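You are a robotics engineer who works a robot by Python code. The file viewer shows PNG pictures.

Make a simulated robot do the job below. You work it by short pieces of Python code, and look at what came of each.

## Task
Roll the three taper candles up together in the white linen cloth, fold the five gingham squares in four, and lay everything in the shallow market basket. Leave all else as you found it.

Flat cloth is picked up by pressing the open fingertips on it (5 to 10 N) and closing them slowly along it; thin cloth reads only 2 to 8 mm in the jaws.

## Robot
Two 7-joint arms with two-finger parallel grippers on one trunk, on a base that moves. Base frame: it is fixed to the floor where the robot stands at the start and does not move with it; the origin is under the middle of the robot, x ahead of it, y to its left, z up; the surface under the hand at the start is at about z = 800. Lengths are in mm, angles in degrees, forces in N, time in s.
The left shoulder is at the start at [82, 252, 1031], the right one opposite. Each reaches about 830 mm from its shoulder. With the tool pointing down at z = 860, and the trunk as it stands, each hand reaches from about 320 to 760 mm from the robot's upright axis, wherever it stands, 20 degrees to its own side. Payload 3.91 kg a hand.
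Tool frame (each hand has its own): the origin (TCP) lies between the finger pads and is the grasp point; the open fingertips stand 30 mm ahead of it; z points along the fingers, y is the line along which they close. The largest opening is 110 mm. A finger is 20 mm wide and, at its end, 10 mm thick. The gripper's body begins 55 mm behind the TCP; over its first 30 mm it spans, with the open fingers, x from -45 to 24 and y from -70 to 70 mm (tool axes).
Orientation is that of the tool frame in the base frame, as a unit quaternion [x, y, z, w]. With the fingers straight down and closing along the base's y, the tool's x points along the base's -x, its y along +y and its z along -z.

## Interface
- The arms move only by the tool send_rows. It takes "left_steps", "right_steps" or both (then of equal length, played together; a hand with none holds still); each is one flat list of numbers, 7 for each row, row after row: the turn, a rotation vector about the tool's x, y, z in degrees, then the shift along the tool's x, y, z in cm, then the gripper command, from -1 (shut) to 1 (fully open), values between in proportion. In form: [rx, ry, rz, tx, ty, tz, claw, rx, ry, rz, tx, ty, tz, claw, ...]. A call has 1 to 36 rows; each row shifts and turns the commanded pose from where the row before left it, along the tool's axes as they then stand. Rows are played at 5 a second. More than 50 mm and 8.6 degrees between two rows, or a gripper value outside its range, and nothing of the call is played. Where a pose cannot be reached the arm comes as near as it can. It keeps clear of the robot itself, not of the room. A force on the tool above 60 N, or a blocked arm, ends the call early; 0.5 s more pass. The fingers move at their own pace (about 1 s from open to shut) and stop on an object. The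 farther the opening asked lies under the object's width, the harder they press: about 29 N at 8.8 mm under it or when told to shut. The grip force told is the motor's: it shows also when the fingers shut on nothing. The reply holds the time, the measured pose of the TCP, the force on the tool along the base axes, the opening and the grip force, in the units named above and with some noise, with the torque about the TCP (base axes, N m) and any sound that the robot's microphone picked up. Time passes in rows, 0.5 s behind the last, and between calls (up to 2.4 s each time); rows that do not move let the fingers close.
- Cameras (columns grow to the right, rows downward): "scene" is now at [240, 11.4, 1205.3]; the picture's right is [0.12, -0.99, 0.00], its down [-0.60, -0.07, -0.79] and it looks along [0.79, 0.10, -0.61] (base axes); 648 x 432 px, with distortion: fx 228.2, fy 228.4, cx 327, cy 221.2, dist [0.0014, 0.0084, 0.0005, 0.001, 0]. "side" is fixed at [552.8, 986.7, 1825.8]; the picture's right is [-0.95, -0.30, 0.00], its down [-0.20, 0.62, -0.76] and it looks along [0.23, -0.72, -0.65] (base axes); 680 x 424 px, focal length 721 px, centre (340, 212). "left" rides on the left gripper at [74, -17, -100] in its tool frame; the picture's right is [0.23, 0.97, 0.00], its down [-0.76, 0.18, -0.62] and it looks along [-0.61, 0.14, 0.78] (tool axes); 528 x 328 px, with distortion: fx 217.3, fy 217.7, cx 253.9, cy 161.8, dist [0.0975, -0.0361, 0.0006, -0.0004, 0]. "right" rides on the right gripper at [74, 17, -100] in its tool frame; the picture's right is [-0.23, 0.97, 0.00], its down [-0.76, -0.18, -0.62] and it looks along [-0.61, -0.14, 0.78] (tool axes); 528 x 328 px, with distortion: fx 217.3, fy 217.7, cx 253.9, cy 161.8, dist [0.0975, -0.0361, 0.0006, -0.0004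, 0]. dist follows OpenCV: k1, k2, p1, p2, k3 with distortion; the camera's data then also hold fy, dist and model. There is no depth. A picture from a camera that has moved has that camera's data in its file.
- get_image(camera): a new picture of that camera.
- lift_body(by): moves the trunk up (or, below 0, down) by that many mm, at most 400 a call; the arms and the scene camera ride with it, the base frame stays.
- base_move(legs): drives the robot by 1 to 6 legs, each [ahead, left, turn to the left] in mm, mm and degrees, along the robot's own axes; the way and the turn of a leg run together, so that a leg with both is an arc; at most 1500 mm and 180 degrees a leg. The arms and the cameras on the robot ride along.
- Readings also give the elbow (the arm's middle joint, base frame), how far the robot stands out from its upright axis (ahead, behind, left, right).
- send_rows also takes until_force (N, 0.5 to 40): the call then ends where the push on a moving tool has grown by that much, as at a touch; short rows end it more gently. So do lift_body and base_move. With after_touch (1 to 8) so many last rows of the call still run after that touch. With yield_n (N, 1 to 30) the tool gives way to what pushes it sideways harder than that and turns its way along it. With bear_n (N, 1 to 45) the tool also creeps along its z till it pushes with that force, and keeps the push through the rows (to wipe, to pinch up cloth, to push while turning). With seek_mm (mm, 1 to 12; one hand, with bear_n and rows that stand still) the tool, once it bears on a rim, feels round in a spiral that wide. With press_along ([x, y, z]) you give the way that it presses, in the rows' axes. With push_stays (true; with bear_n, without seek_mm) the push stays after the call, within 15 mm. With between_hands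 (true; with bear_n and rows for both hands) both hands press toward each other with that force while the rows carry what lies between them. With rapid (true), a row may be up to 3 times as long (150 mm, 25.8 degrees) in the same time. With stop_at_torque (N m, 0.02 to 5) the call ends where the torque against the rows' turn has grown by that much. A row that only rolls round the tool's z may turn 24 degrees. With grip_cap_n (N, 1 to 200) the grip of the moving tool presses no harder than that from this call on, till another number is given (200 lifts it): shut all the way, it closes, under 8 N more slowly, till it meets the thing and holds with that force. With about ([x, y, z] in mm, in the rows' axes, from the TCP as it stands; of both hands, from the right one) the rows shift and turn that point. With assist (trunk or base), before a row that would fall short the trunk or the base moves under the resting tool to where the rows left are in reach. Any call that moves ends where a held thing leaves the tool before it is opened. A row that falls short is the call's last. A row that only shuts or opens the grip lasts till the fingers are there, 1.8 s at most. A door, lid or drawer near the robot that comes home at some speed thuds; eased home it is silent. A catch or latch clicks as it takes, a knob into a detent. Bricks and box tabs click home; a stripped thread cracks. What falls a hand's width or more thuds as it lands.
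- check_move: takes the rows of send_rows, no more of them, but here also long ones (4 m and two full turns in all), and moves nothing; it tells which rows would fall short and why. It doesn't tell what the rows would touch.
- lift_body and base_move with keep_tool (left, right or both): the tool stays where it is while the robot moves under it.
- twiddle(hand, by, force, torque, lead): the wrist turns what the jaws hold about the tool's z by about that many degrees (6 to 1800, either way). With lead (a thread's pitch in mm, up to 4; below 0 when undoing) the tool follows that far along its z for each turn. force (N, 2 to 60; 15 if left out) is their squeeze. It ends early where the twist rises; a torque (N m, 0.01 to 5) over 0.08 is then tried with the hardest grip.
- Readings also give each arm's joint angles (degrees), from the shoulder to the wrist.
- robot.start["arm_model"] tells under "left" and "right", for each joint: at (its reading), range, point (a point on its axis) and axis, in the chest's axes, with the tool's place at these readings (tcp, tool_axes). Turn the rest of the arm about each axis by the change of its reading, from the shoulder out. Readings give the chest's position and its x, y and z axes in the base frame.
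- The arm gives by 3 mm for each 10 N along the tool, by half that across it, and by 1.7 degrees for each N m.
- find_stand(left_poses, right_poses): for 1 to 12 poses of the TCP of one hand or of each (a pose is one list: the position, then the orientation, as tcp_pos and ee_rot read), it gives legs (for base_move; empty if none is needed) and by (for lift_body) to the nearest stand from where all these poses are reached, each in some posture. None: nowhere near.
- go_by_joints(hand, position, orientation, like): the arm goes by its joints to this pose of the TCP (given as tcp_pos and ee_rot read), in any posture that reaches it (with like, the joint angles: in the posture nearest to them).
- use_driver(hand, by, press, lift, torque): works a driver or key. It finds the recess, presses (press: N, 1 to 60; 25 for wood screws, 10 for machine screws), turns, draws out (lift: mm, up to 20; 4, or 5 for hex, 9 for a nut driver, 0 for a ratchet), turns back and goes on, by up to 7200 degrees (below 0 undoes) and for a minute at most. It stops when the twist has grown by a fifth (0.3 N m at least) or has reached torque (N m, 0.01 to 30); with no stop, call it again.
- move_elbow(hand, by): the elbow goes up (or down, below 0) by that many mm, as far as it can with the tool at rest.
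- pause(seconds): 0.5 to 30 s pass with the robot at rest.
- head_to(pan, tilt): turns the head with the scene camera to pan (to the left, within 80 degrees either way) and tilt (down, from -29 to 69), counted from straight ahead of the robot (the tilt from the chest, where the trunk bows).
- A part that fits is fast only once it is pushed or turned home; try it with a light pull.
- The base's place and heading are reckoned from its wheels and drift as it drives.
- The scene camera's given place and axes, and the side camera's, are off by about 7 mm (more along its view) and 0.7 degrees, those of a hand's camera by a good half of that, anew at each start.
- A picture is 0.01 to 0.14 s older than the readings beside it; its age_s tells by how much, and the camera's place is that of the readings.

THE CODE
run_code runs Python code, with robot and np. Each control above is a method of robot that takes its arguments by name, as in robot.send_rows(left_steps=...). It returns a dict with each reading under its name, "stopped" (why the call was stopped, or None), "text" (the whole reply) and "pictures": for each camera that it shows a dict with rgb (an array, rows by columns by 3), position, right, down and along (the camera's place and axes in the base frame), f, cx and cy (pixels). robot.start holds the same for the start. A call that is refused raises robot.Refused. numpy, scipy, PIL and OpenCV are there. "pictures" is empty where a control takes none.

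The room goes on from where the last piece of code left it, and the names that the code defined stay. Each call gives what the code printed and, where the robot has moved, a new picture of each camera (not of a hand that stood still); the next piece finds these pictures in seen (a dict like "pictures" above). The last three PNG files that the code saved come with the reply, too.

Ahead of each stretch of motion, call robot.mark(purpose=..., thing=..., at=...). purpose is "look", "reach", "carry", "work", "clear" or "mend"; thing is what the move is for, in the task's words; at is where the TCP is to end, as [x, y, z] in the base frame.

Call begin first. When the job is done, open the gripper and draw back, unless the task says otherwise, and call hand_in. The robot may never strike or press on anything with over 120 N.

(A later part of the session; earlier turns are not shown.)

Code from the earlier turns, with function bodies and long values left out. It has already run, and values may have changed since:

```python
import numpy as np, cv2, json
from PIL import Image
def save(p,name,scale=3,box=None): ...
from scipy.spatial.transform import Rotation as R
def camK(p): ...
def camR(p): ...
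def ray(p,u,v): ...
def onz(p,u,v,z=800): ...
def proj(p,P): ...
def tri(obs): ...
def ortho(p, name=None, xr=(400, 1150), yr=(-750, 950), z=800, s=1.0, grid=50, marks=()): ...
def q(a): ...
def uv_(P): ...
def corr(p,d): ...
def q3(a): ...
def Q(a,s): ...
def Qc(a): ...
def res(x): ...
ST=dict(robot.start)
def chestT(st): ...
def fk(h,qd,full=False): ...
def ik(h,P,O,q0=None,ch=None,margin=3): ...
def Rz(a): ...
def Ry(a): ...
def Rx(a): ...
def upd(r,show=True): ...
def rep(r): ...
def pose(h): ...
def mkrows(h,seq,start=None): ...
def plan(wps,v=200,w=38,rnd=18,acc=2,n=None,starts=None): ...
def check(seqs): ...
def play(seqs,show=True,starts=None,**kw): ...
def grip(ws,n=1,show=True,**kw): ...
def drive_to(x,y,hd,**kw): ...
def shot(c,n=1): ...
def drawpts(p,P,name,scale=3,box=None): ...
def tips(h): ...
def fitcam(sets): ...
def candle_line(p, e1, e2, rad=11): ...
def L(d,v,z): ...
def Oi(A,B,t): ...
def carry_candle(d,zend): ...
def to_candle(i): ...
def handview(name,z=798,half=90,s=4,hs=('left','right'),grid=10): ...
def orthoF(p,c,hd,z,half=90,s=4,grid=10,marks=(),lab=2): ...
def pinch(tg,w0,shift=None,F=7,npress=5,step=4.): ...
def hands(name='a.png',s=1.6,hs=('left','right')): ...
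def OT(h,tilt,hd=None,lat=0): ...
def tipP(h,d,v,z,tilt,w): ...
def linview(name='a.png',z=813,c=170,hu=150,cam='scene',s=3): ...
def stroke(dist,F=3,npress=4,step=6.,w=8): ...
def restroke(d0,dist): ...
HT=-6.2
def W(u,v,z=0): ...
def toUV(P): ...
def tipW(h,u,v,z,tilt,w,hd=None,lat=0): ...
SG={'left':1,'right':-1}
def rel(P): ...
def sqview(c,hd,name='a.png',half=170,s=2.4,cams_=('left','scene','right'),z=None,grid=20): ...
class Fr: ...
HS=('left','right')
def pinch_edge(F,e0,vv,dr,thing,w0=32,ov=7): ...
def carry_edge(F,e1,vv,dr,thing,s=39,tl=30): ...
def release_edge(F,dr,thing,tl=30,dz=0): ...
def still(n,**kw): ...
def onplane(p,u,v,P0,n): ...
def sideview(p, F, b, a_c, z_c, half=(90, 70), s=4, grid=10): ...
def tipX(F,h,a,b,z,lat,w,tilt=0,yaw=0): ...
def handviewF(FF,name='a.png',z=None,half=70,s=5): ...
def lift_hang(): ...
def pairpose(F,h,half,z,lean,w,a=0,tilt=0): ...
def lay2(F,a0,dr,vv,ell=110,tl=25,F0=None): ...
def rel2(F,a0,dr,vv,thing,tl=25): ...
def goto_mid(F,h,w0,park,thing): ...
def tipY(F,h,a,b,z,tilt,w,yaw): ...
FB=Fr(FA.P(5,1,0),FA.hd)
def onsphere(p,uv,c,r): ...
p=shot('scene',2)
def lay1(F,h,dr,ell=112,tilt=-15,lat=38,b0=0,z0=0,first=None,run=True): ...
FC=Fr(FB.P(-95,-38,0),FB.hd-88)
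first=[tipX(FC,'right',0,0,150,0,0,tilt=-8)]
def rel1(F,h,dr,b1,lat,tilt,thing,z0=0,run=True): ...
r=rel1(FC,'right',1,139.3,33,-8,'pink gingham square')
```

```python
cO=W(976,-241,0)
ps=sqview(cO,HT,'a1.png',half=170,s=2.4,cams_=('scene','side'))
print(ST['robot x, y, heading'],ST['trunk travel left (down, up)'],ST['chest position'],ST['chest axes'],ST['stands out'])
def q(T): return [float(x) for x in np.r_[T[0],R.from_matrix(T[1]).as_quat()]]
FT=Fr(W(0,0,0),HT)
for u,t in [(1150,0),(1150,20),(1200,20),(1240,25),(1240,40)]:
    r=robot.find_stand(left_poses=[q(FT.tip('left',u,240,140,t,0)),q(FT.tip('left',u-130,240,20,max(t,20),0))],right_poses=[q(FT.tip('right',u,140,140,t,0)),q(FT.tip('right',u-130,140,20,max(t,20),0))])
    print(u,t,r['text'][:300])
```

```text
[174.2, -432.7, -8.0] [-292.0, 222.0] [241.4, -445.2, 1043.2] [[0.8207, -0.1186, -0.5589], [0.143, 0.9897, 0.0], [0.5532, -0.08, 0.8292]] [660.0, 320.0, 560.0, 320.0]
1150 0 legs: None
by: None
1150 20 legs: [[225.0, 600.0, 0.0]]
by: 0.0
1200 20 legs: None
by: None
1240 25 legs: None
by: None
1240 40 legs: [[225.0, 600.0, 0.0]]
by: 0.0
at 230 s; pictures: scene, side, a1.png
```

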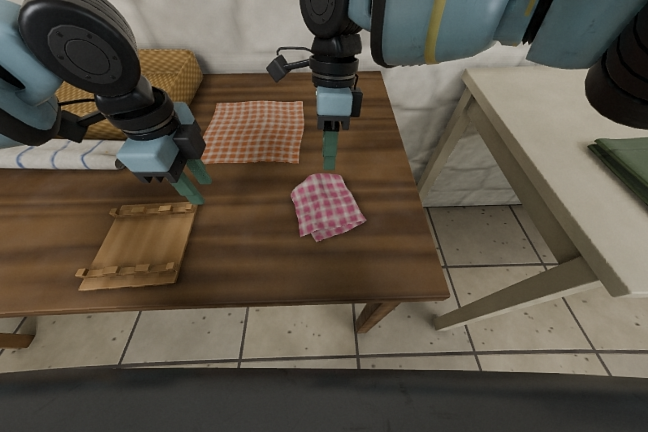

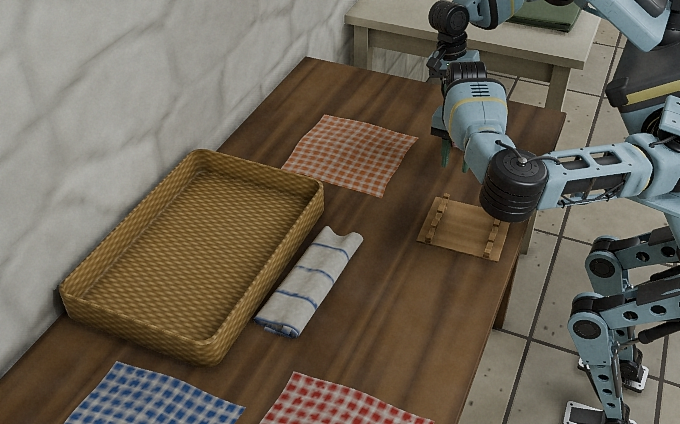

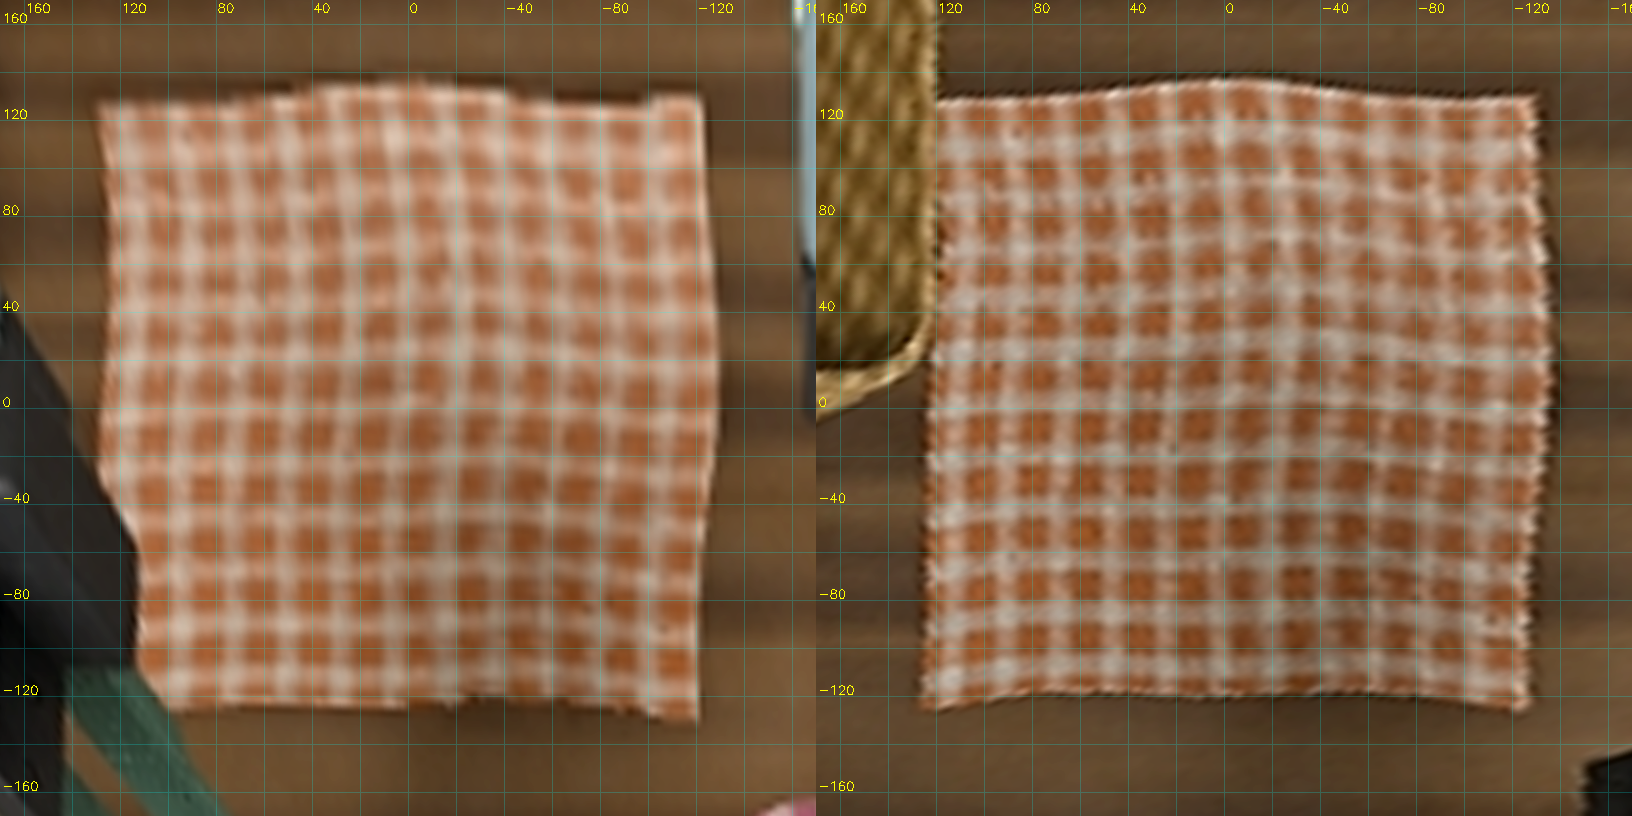

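```python
FO=Fr(W(976,-238,0),HT)
robot.mark(purpose='reach',thing='orange gingham square',at=list(FO.tip('right',0,-98,3,0,36)[0]))
B=W(362,-238,0); drive_to(B[0],B[1],HT)
ps=sqview(FO.c,HT,'a1.png',half=170,s=2.4,cams_=('left','scene','right'))
```

```text
t=232.5 stop=None
  l [842.0, -103.5, 895.7] w=34.9 gf=0.0 F=[-0.2, -0.6, -0.3] T=[0.09, -0.03, 0.0]
  r [892.4, -336.3, 894.5] w=35.8 gf=0.0 F=[0.0, 0.1, 0.1] T=[-0.02, -0.01, 0.0]
[336.9, -277.1, -6.2] [660.0, 320.0, 550.0, 320.0]
at 232 s; pictures: scene, right, left, side
```

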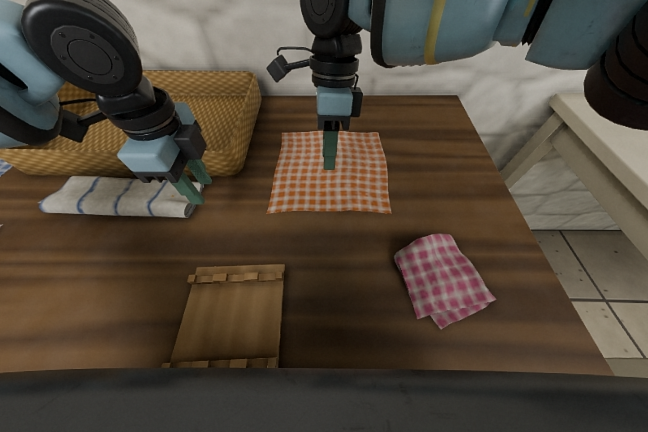

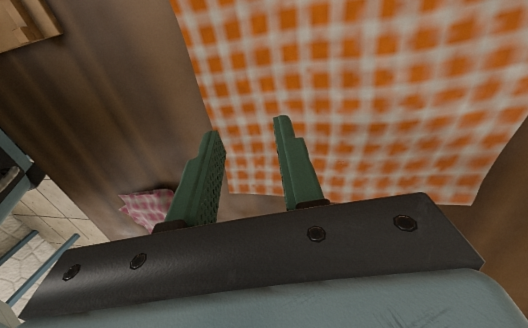

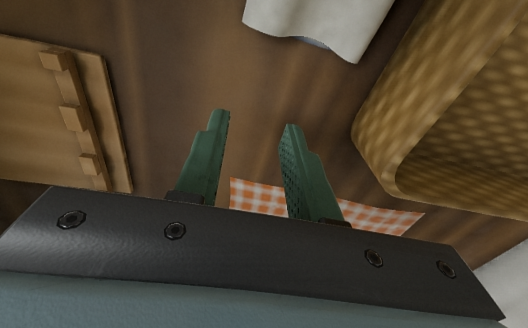

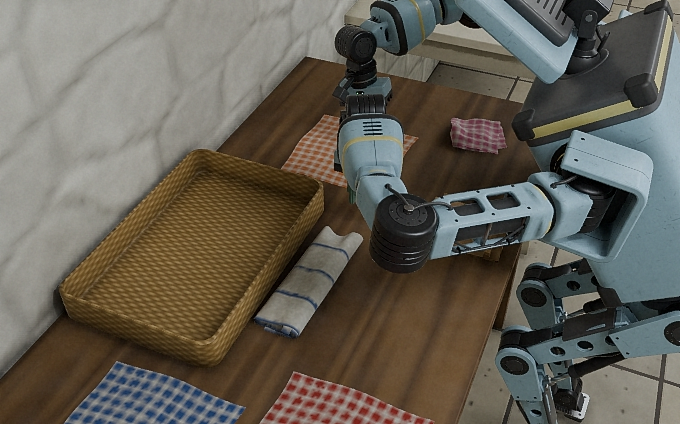

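```python
ps=sqview(FO.c,HT,'a1.png',half=160,s=2.05,cams_=('left','scene','right'))
save(shot('side',3),'a2.png',4,(440,150,680,424))
```

```text
at 232 s; pictures: a1.png, a2.png
```

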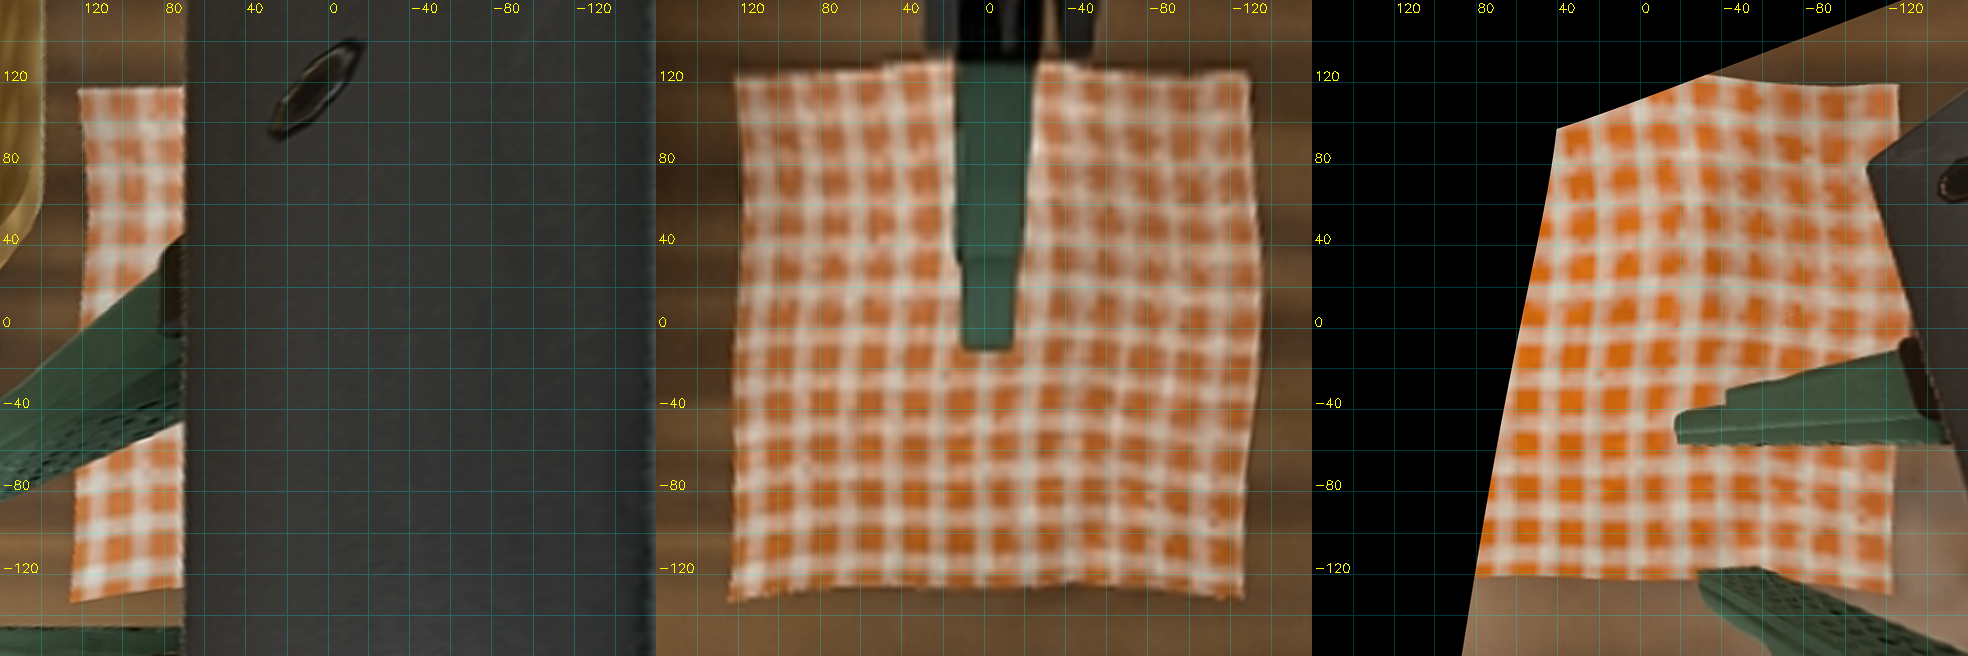

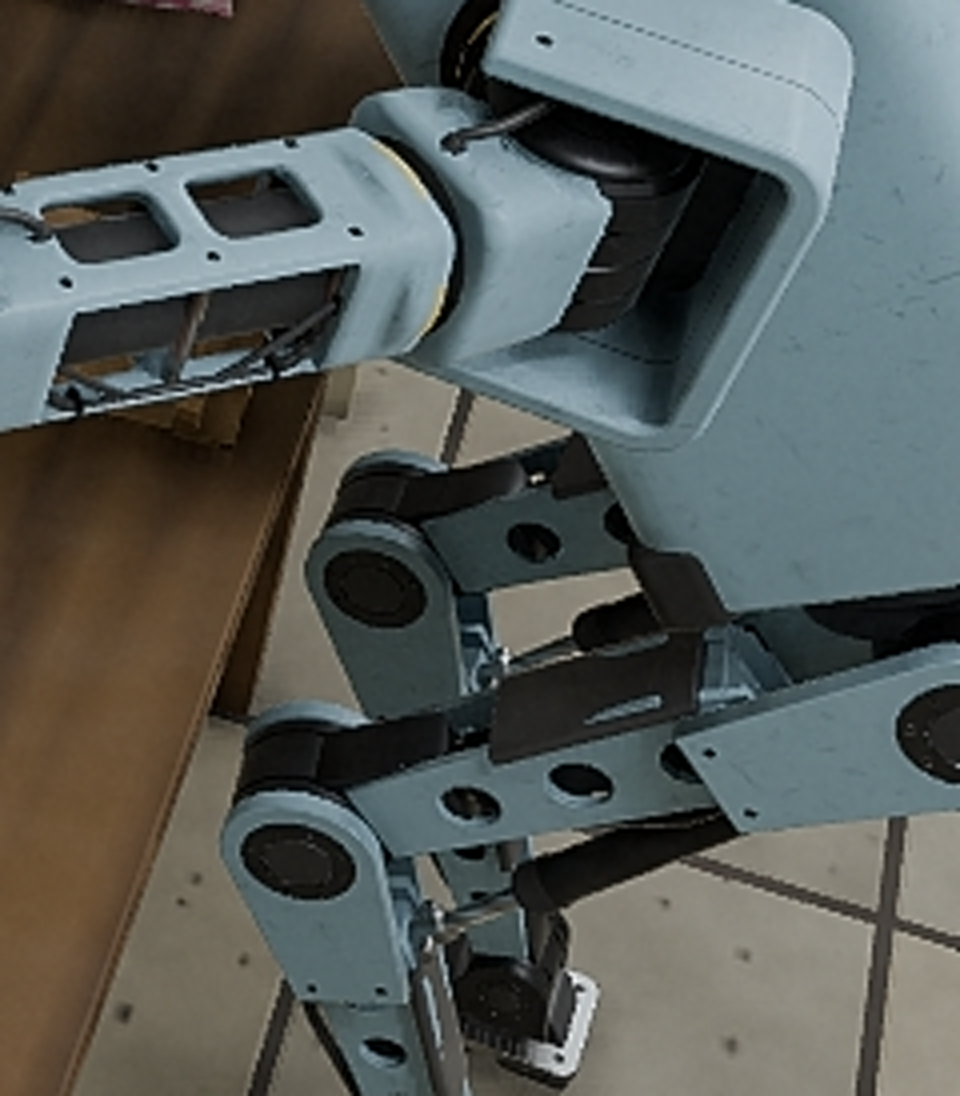

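```python
FO=Fr(FO.P(-6,-2,0),HT)
Pl,Ol=pose('left'); Pr,Or_=pose('right')
TL=FO.tip('left',-1,98,20,0,36); TR=FO.tip('right',0,-98,20,0,36)
wp={'left':[(Pl+(TL[0]-Pl)*[.1,.1,0],Ol,36),(Pl+(TL[0]-Pl)*[.4,.6,0.1],Oi(Ol,TL[1],.5),36),(TL[0]+[0,0,14],TL[1],36),TL],
    'right':[tipX(FO,'right',-60,-55,72,0,36,yaw=-30),tipX(FO,'right',-25,-90,58,0,36,yaw=30),tipX(FO,'right',0,-98,32,0,36,yaw=84),TR]}
sq=plan(wp,v=[200,200,200,80],w=41); c=check(sq); print(len(sq['left']),c)
if 'every row' in c:
    play(sq)
    sqview(FO.c,HT,'a1.png',half=160,s=2.05,cams_=('left','scene','right'))
```

```text
24 every row is in reach
t=237.6 stop=None
  l [947.9, -246.3, 854.6] w=34.9 gf=0.1 F=[-0.4, -0.3, -0.2] T=[0.05, -0.05, 0.0]
  r [927.9, -441.1, 847.5] w=35.8 gf=0.2 F=[0.0, 0.4, 0.0] T=[-0.05, 0.0, 0.0]
  left joints allow a turn about the tool's z of: [130.0, -210.0]
  right joints allow a turn about the tool's z of: [210.0, -130.0]
at 238 s; pictures: scene, right, left, side, a1.png
```

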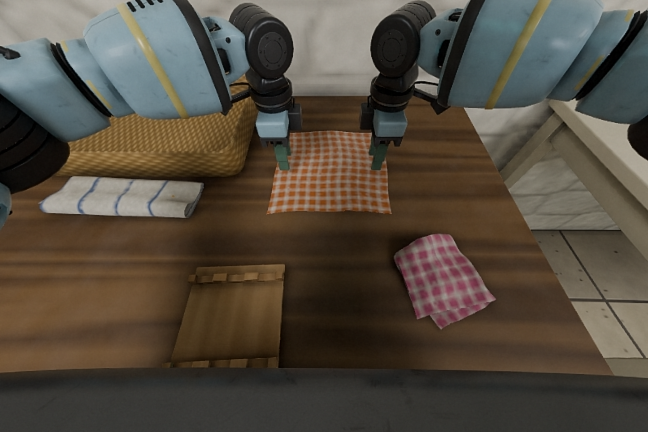

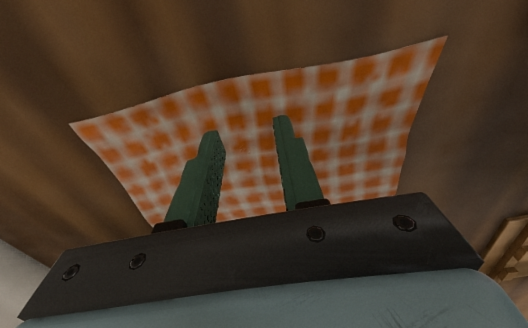

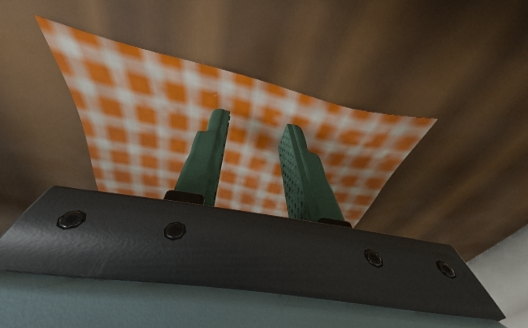

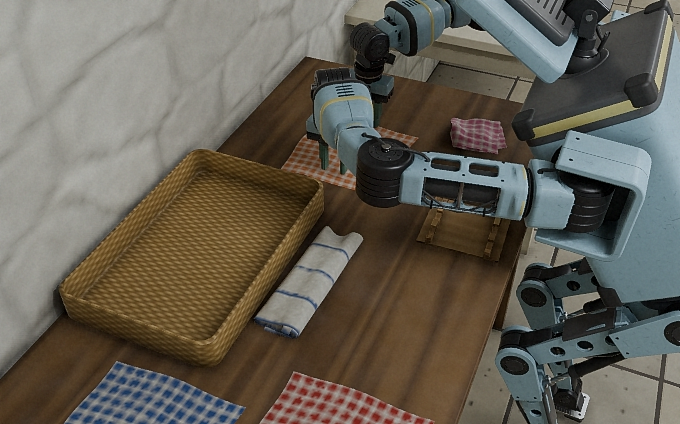

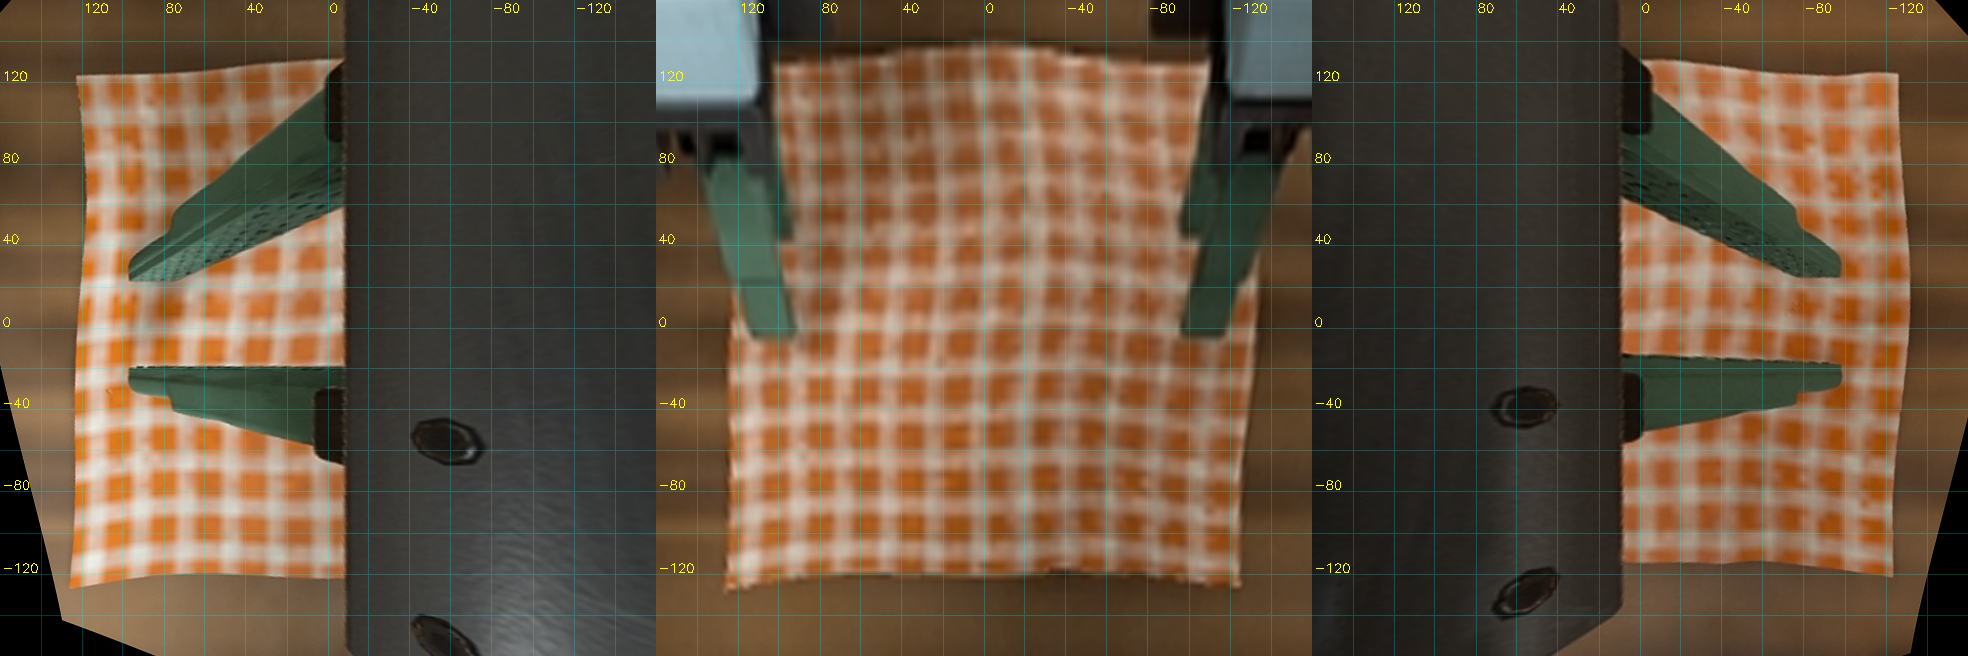

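```python
def midpinch(F,aa,half,w0=36,Fn=7):
    play({h:[F.tip(h,aa[h],half*SG[h],z,0,w0) for z in (12,5,3)] for h in HS},show=False)
    return pinch({h:F.tip(h,aa[h],half*SG[h],3,0,w0)[:2] for h in HS},w0,F=Fn,npress=5)
r=midpinch(FO,{'left':-0.5,'right':1},98)
hands('a1.png',1.7)
```

```text
t=247.0 stop=None
  l [948.4, -245.9, 835.7] w=2.2 gf=5.2 F=[-0.7, 0.1, 6.8] T=[0.09, -0.09, 0.0]
  r [927.7, -440.1, 826.6] w=2.1 gf=5.9 F=[0.4, -0.1, 7.4] T=[-0.14, 0.05, 0.01]
  left_mean force: [-0.65, -0.04, 6.72]
  right_mean force: [0.14, 0.09, 6.7]
  left joints allow a turn about the tool's z of: [130.0, -200.0]
  right joints allow a turn about the tool's z of: [210.0, -130.0]
at 247 s; pictures: scene, right, left, side, a1.png
```

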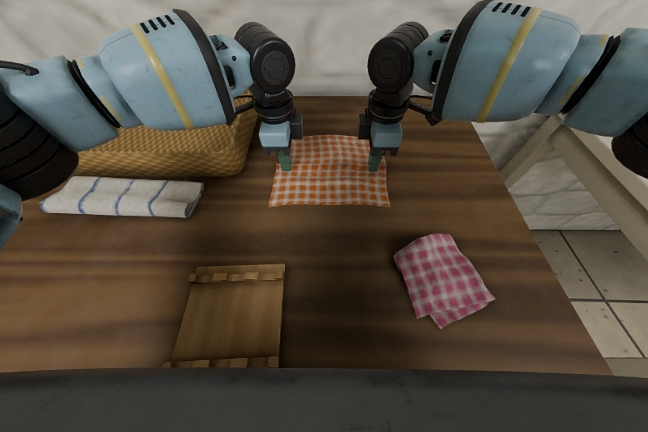

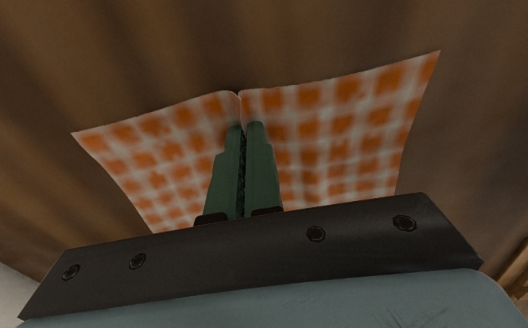

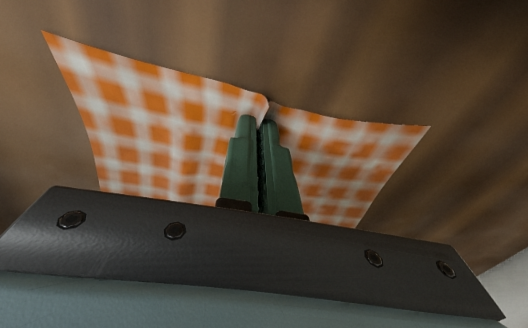

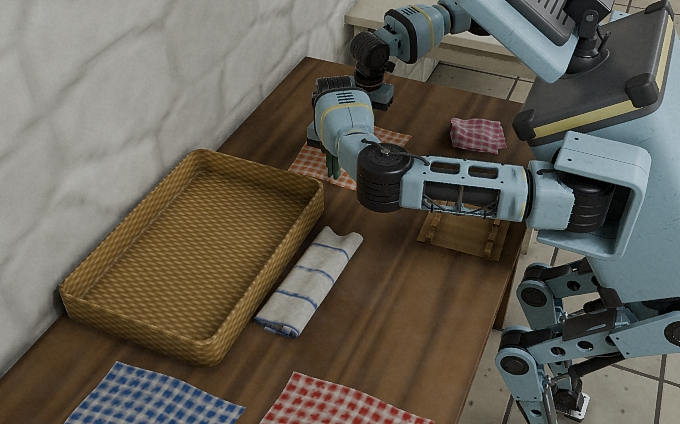

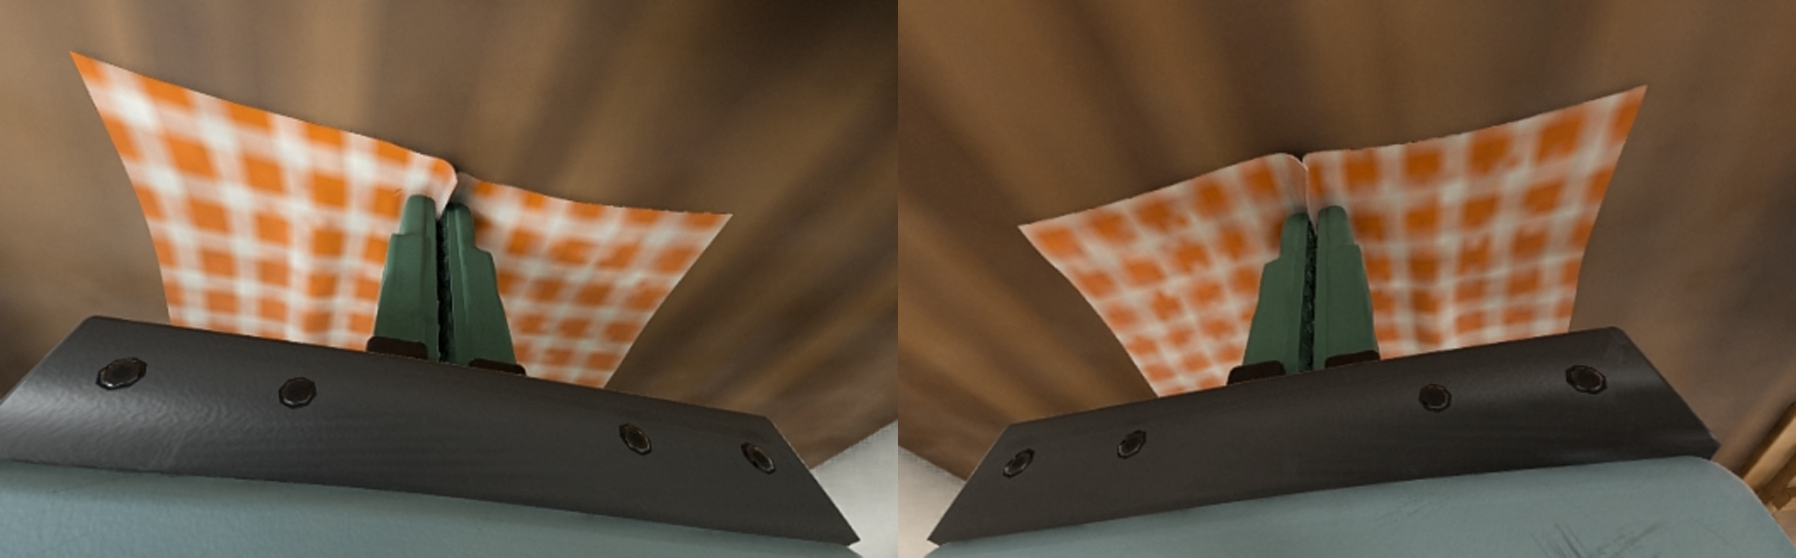

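```python
robot.mark(purpose='work',thing='orange gingham square',at=list(FO.tip('right',-128,-98,12,25,0)[0]))
def lift2(F,half,a=0,z=138):
    sq=plan({h:[F.tip(h,a*.2,half*SG[h],20,0,0),F.tip(h,a,half*SG[h],z,0,0)] for h in HS},v=[50,110])
    c=check(sq)
    if 'every row' not in c: print(c); return
    return play(sq)
r=lift2(FO,98.5)
hands('a1.png',1.7)
save(shot('scene',3),'a2.png',5,(230,70,430,230))
```

```text
t=249.3 stop=None
  l [949.0, -245.3, 968.3] w=2.1 gf=5.6 F=[-0.9, -2.6, -0.1] T=[0.01, -0.07, 0.0]
  r [928.8, -441.9, 962.7] w=2.1 gf=5.5 F=[0.1, 2.4, -0.2] T=[0.02, -0.03, -0.01]
  left joints allow a turn about the tool's z of: [130.0, -210.0]
  right joints allow a turn about the tool's z of: [230.0, -130.0]
at 250 s; pictures: scene, right, left, side, a1.png, a2.png
```

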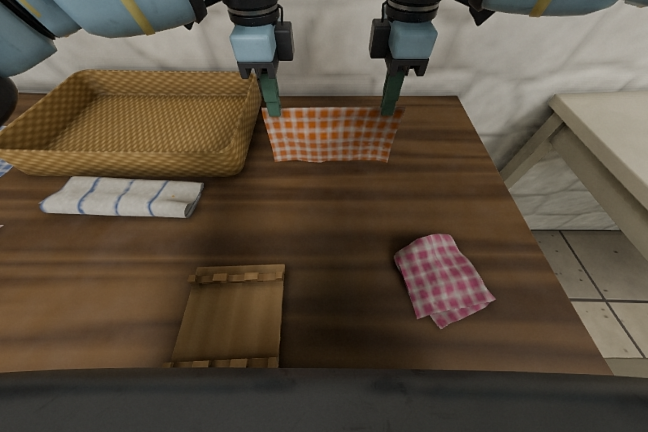

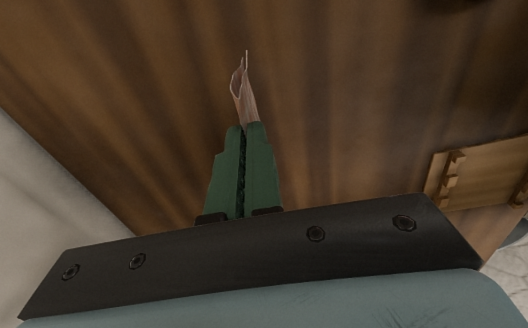

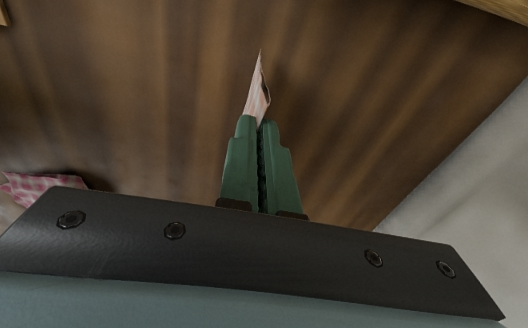

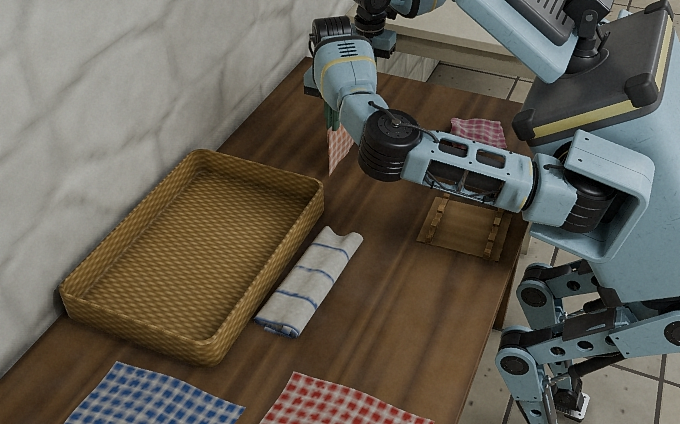

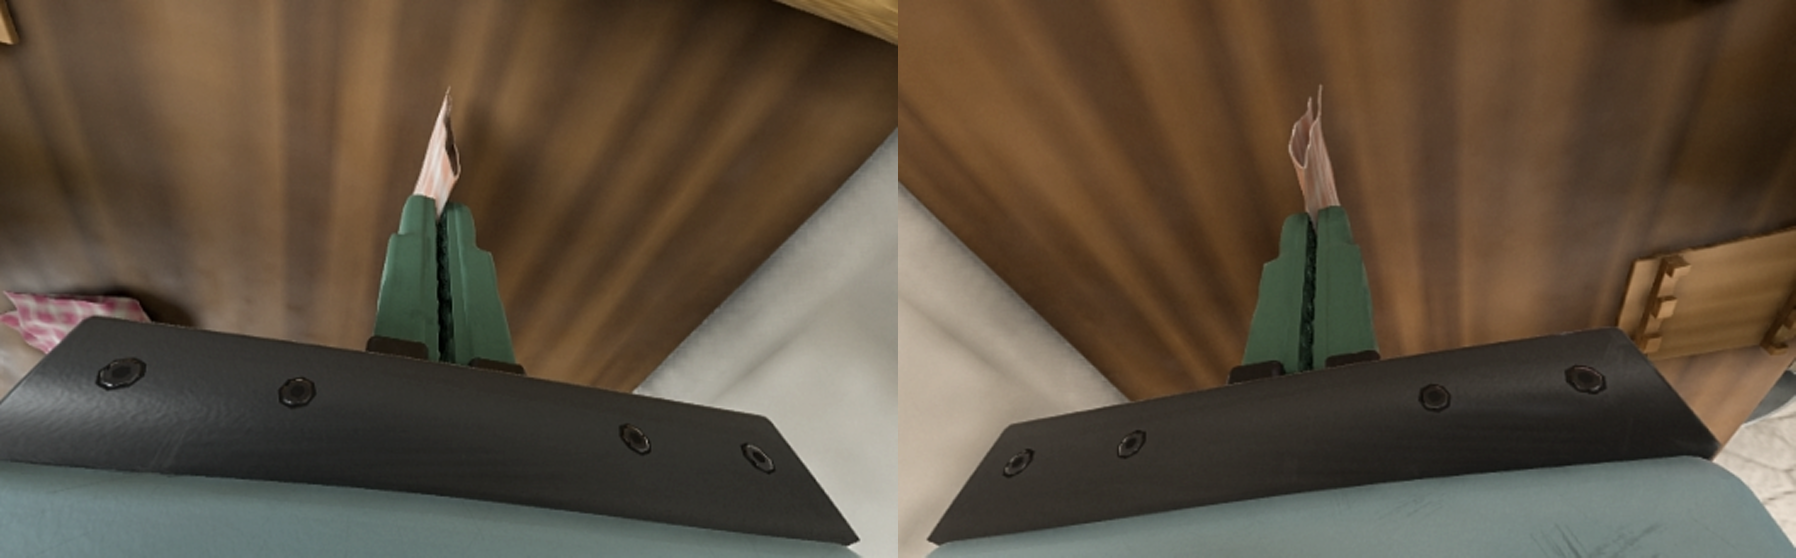

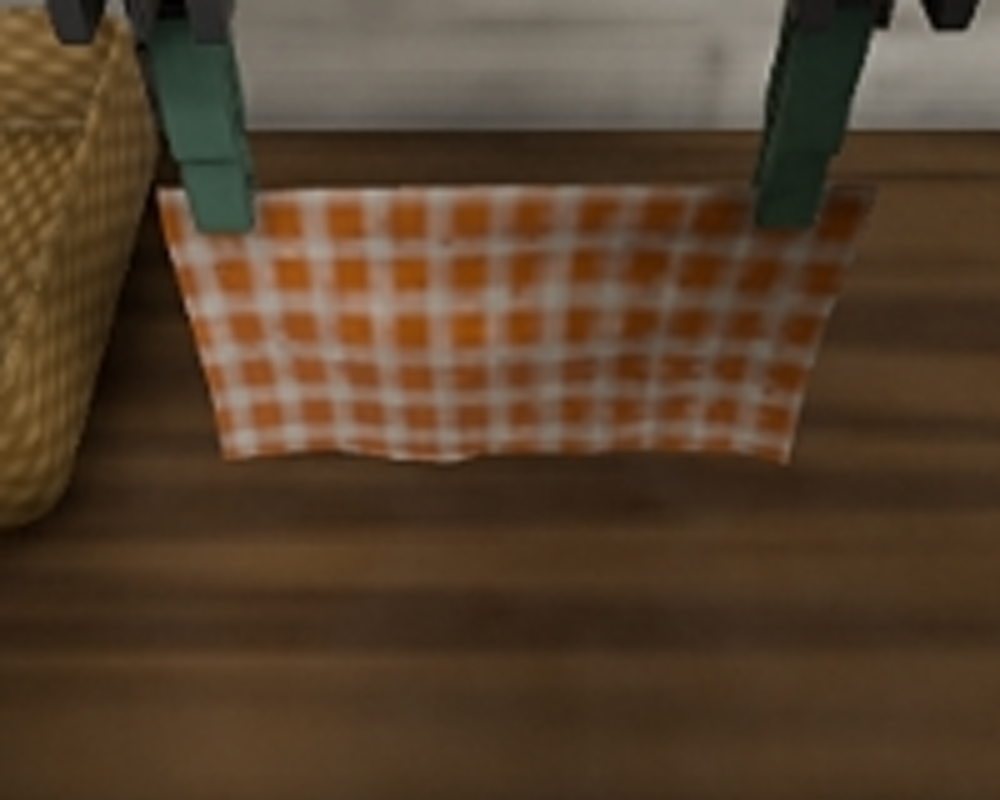

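```python
vv={'left':97.5,'right':-97.5}
r=lay2(FO,0,-1,vv,ell=110,tl=35); rep(r)
sqview(FO.P(-70,0,0),HT,'a1.png',half=150,s=2.2,cams_=('left','scene','right'))
```

```text
t=253.4 stop=None
  l [804.2, -230.6, 841.6] w=2.1 gf=5.5 F=[-0.6, 0.0, 0.0] T=[-0.01, -0.05, 0.0]
  r [783.6, -424.7, 834.9] w=2.1 gf=5.9 F=[0.4, 0.5, 0.1] T=[-0.03, 0.04, -0.05]
  left joints allow a turn about the tool's z of: [210.0, -180.0]
  right joints allow a turn about the tool's z of: [190.0, -220.0]
at 253 s; pictures: scene, right, left, side, a1.png
```

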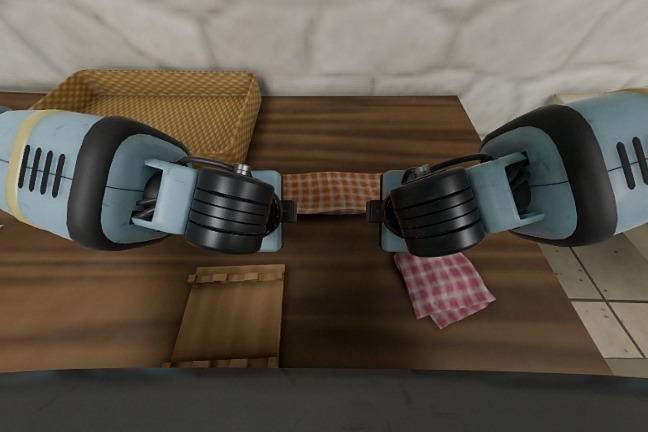

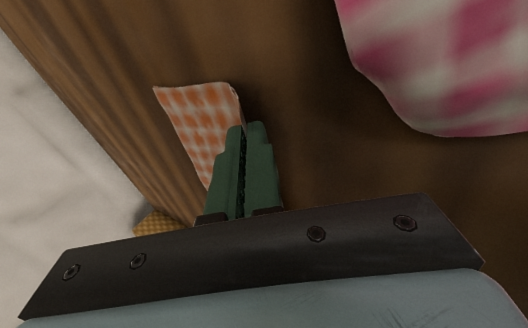

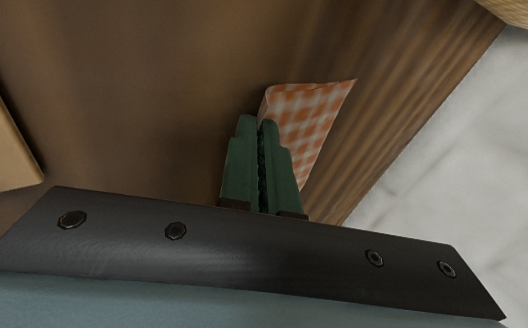

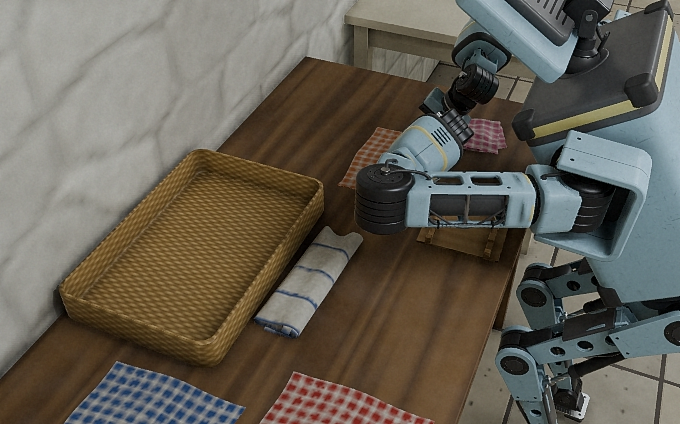

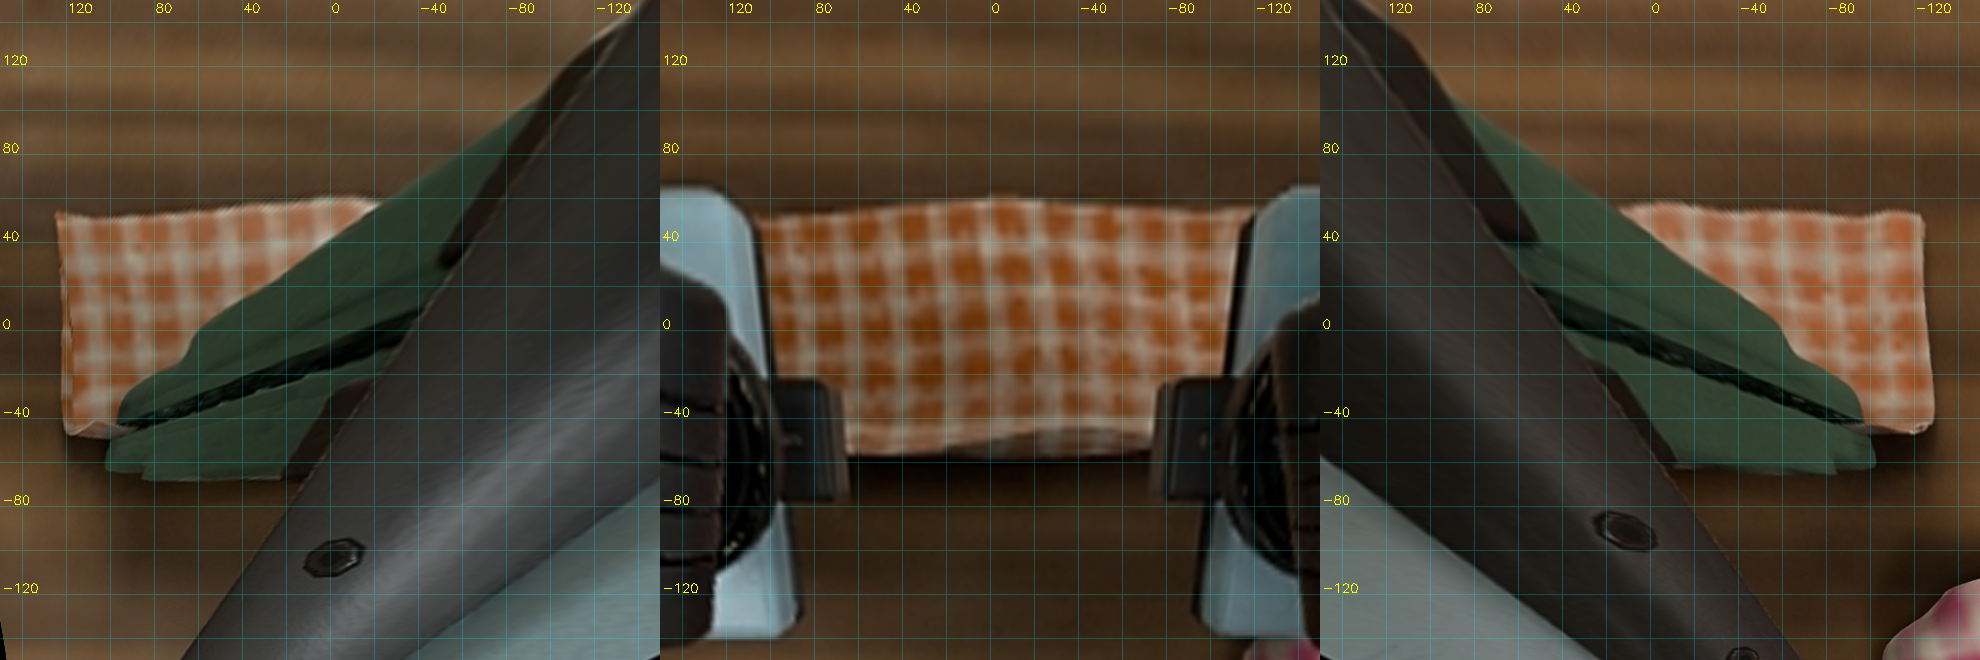

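```python
def squeeze(F,a,h0,h1,z=12,tilt=35,lean=6):
    sq=plan({h:[pairpose(F,h,h0-(h0-h1)*.25,z,lean*.8,0,a=a,tilt=tilt),pairpose(F,h,h1,z,lean,0,a=a,tilt=tilt)] for h in HS},v=[30,45])
    c=check(sq)
    if 'every row' not in c: print(c); return
    return play(sq)
r=squeeze(FO,-128,97.5,56)
hands('a1.png',1.7)
sqview(FO.P(-70,0,0),HT,'a2.png',half=150,s=2.2,cams_=('left','scene','right'))
```

```text
t=255.1 stop=None
  l [800.6, -267.9, 841.1] w=2.1 gf=5.2 F=[-0.8, -0.6, -0.3] T=[0.05, -0.08, 0.08]
  r [787.6, -386.5, 834.0] w=2.1 gf=5.6 F=[0.0, 0.3, -0.3] T=[-0.01, -0.02, -0.03]
  left joints allow a turn about the tool's z of: [220.0, -190.0]
  right joints allow a turn about the tool's z of: [200.0, -220.0]
at 255 s; pictures: scene, right, left, side, a1.png, a2.png
```

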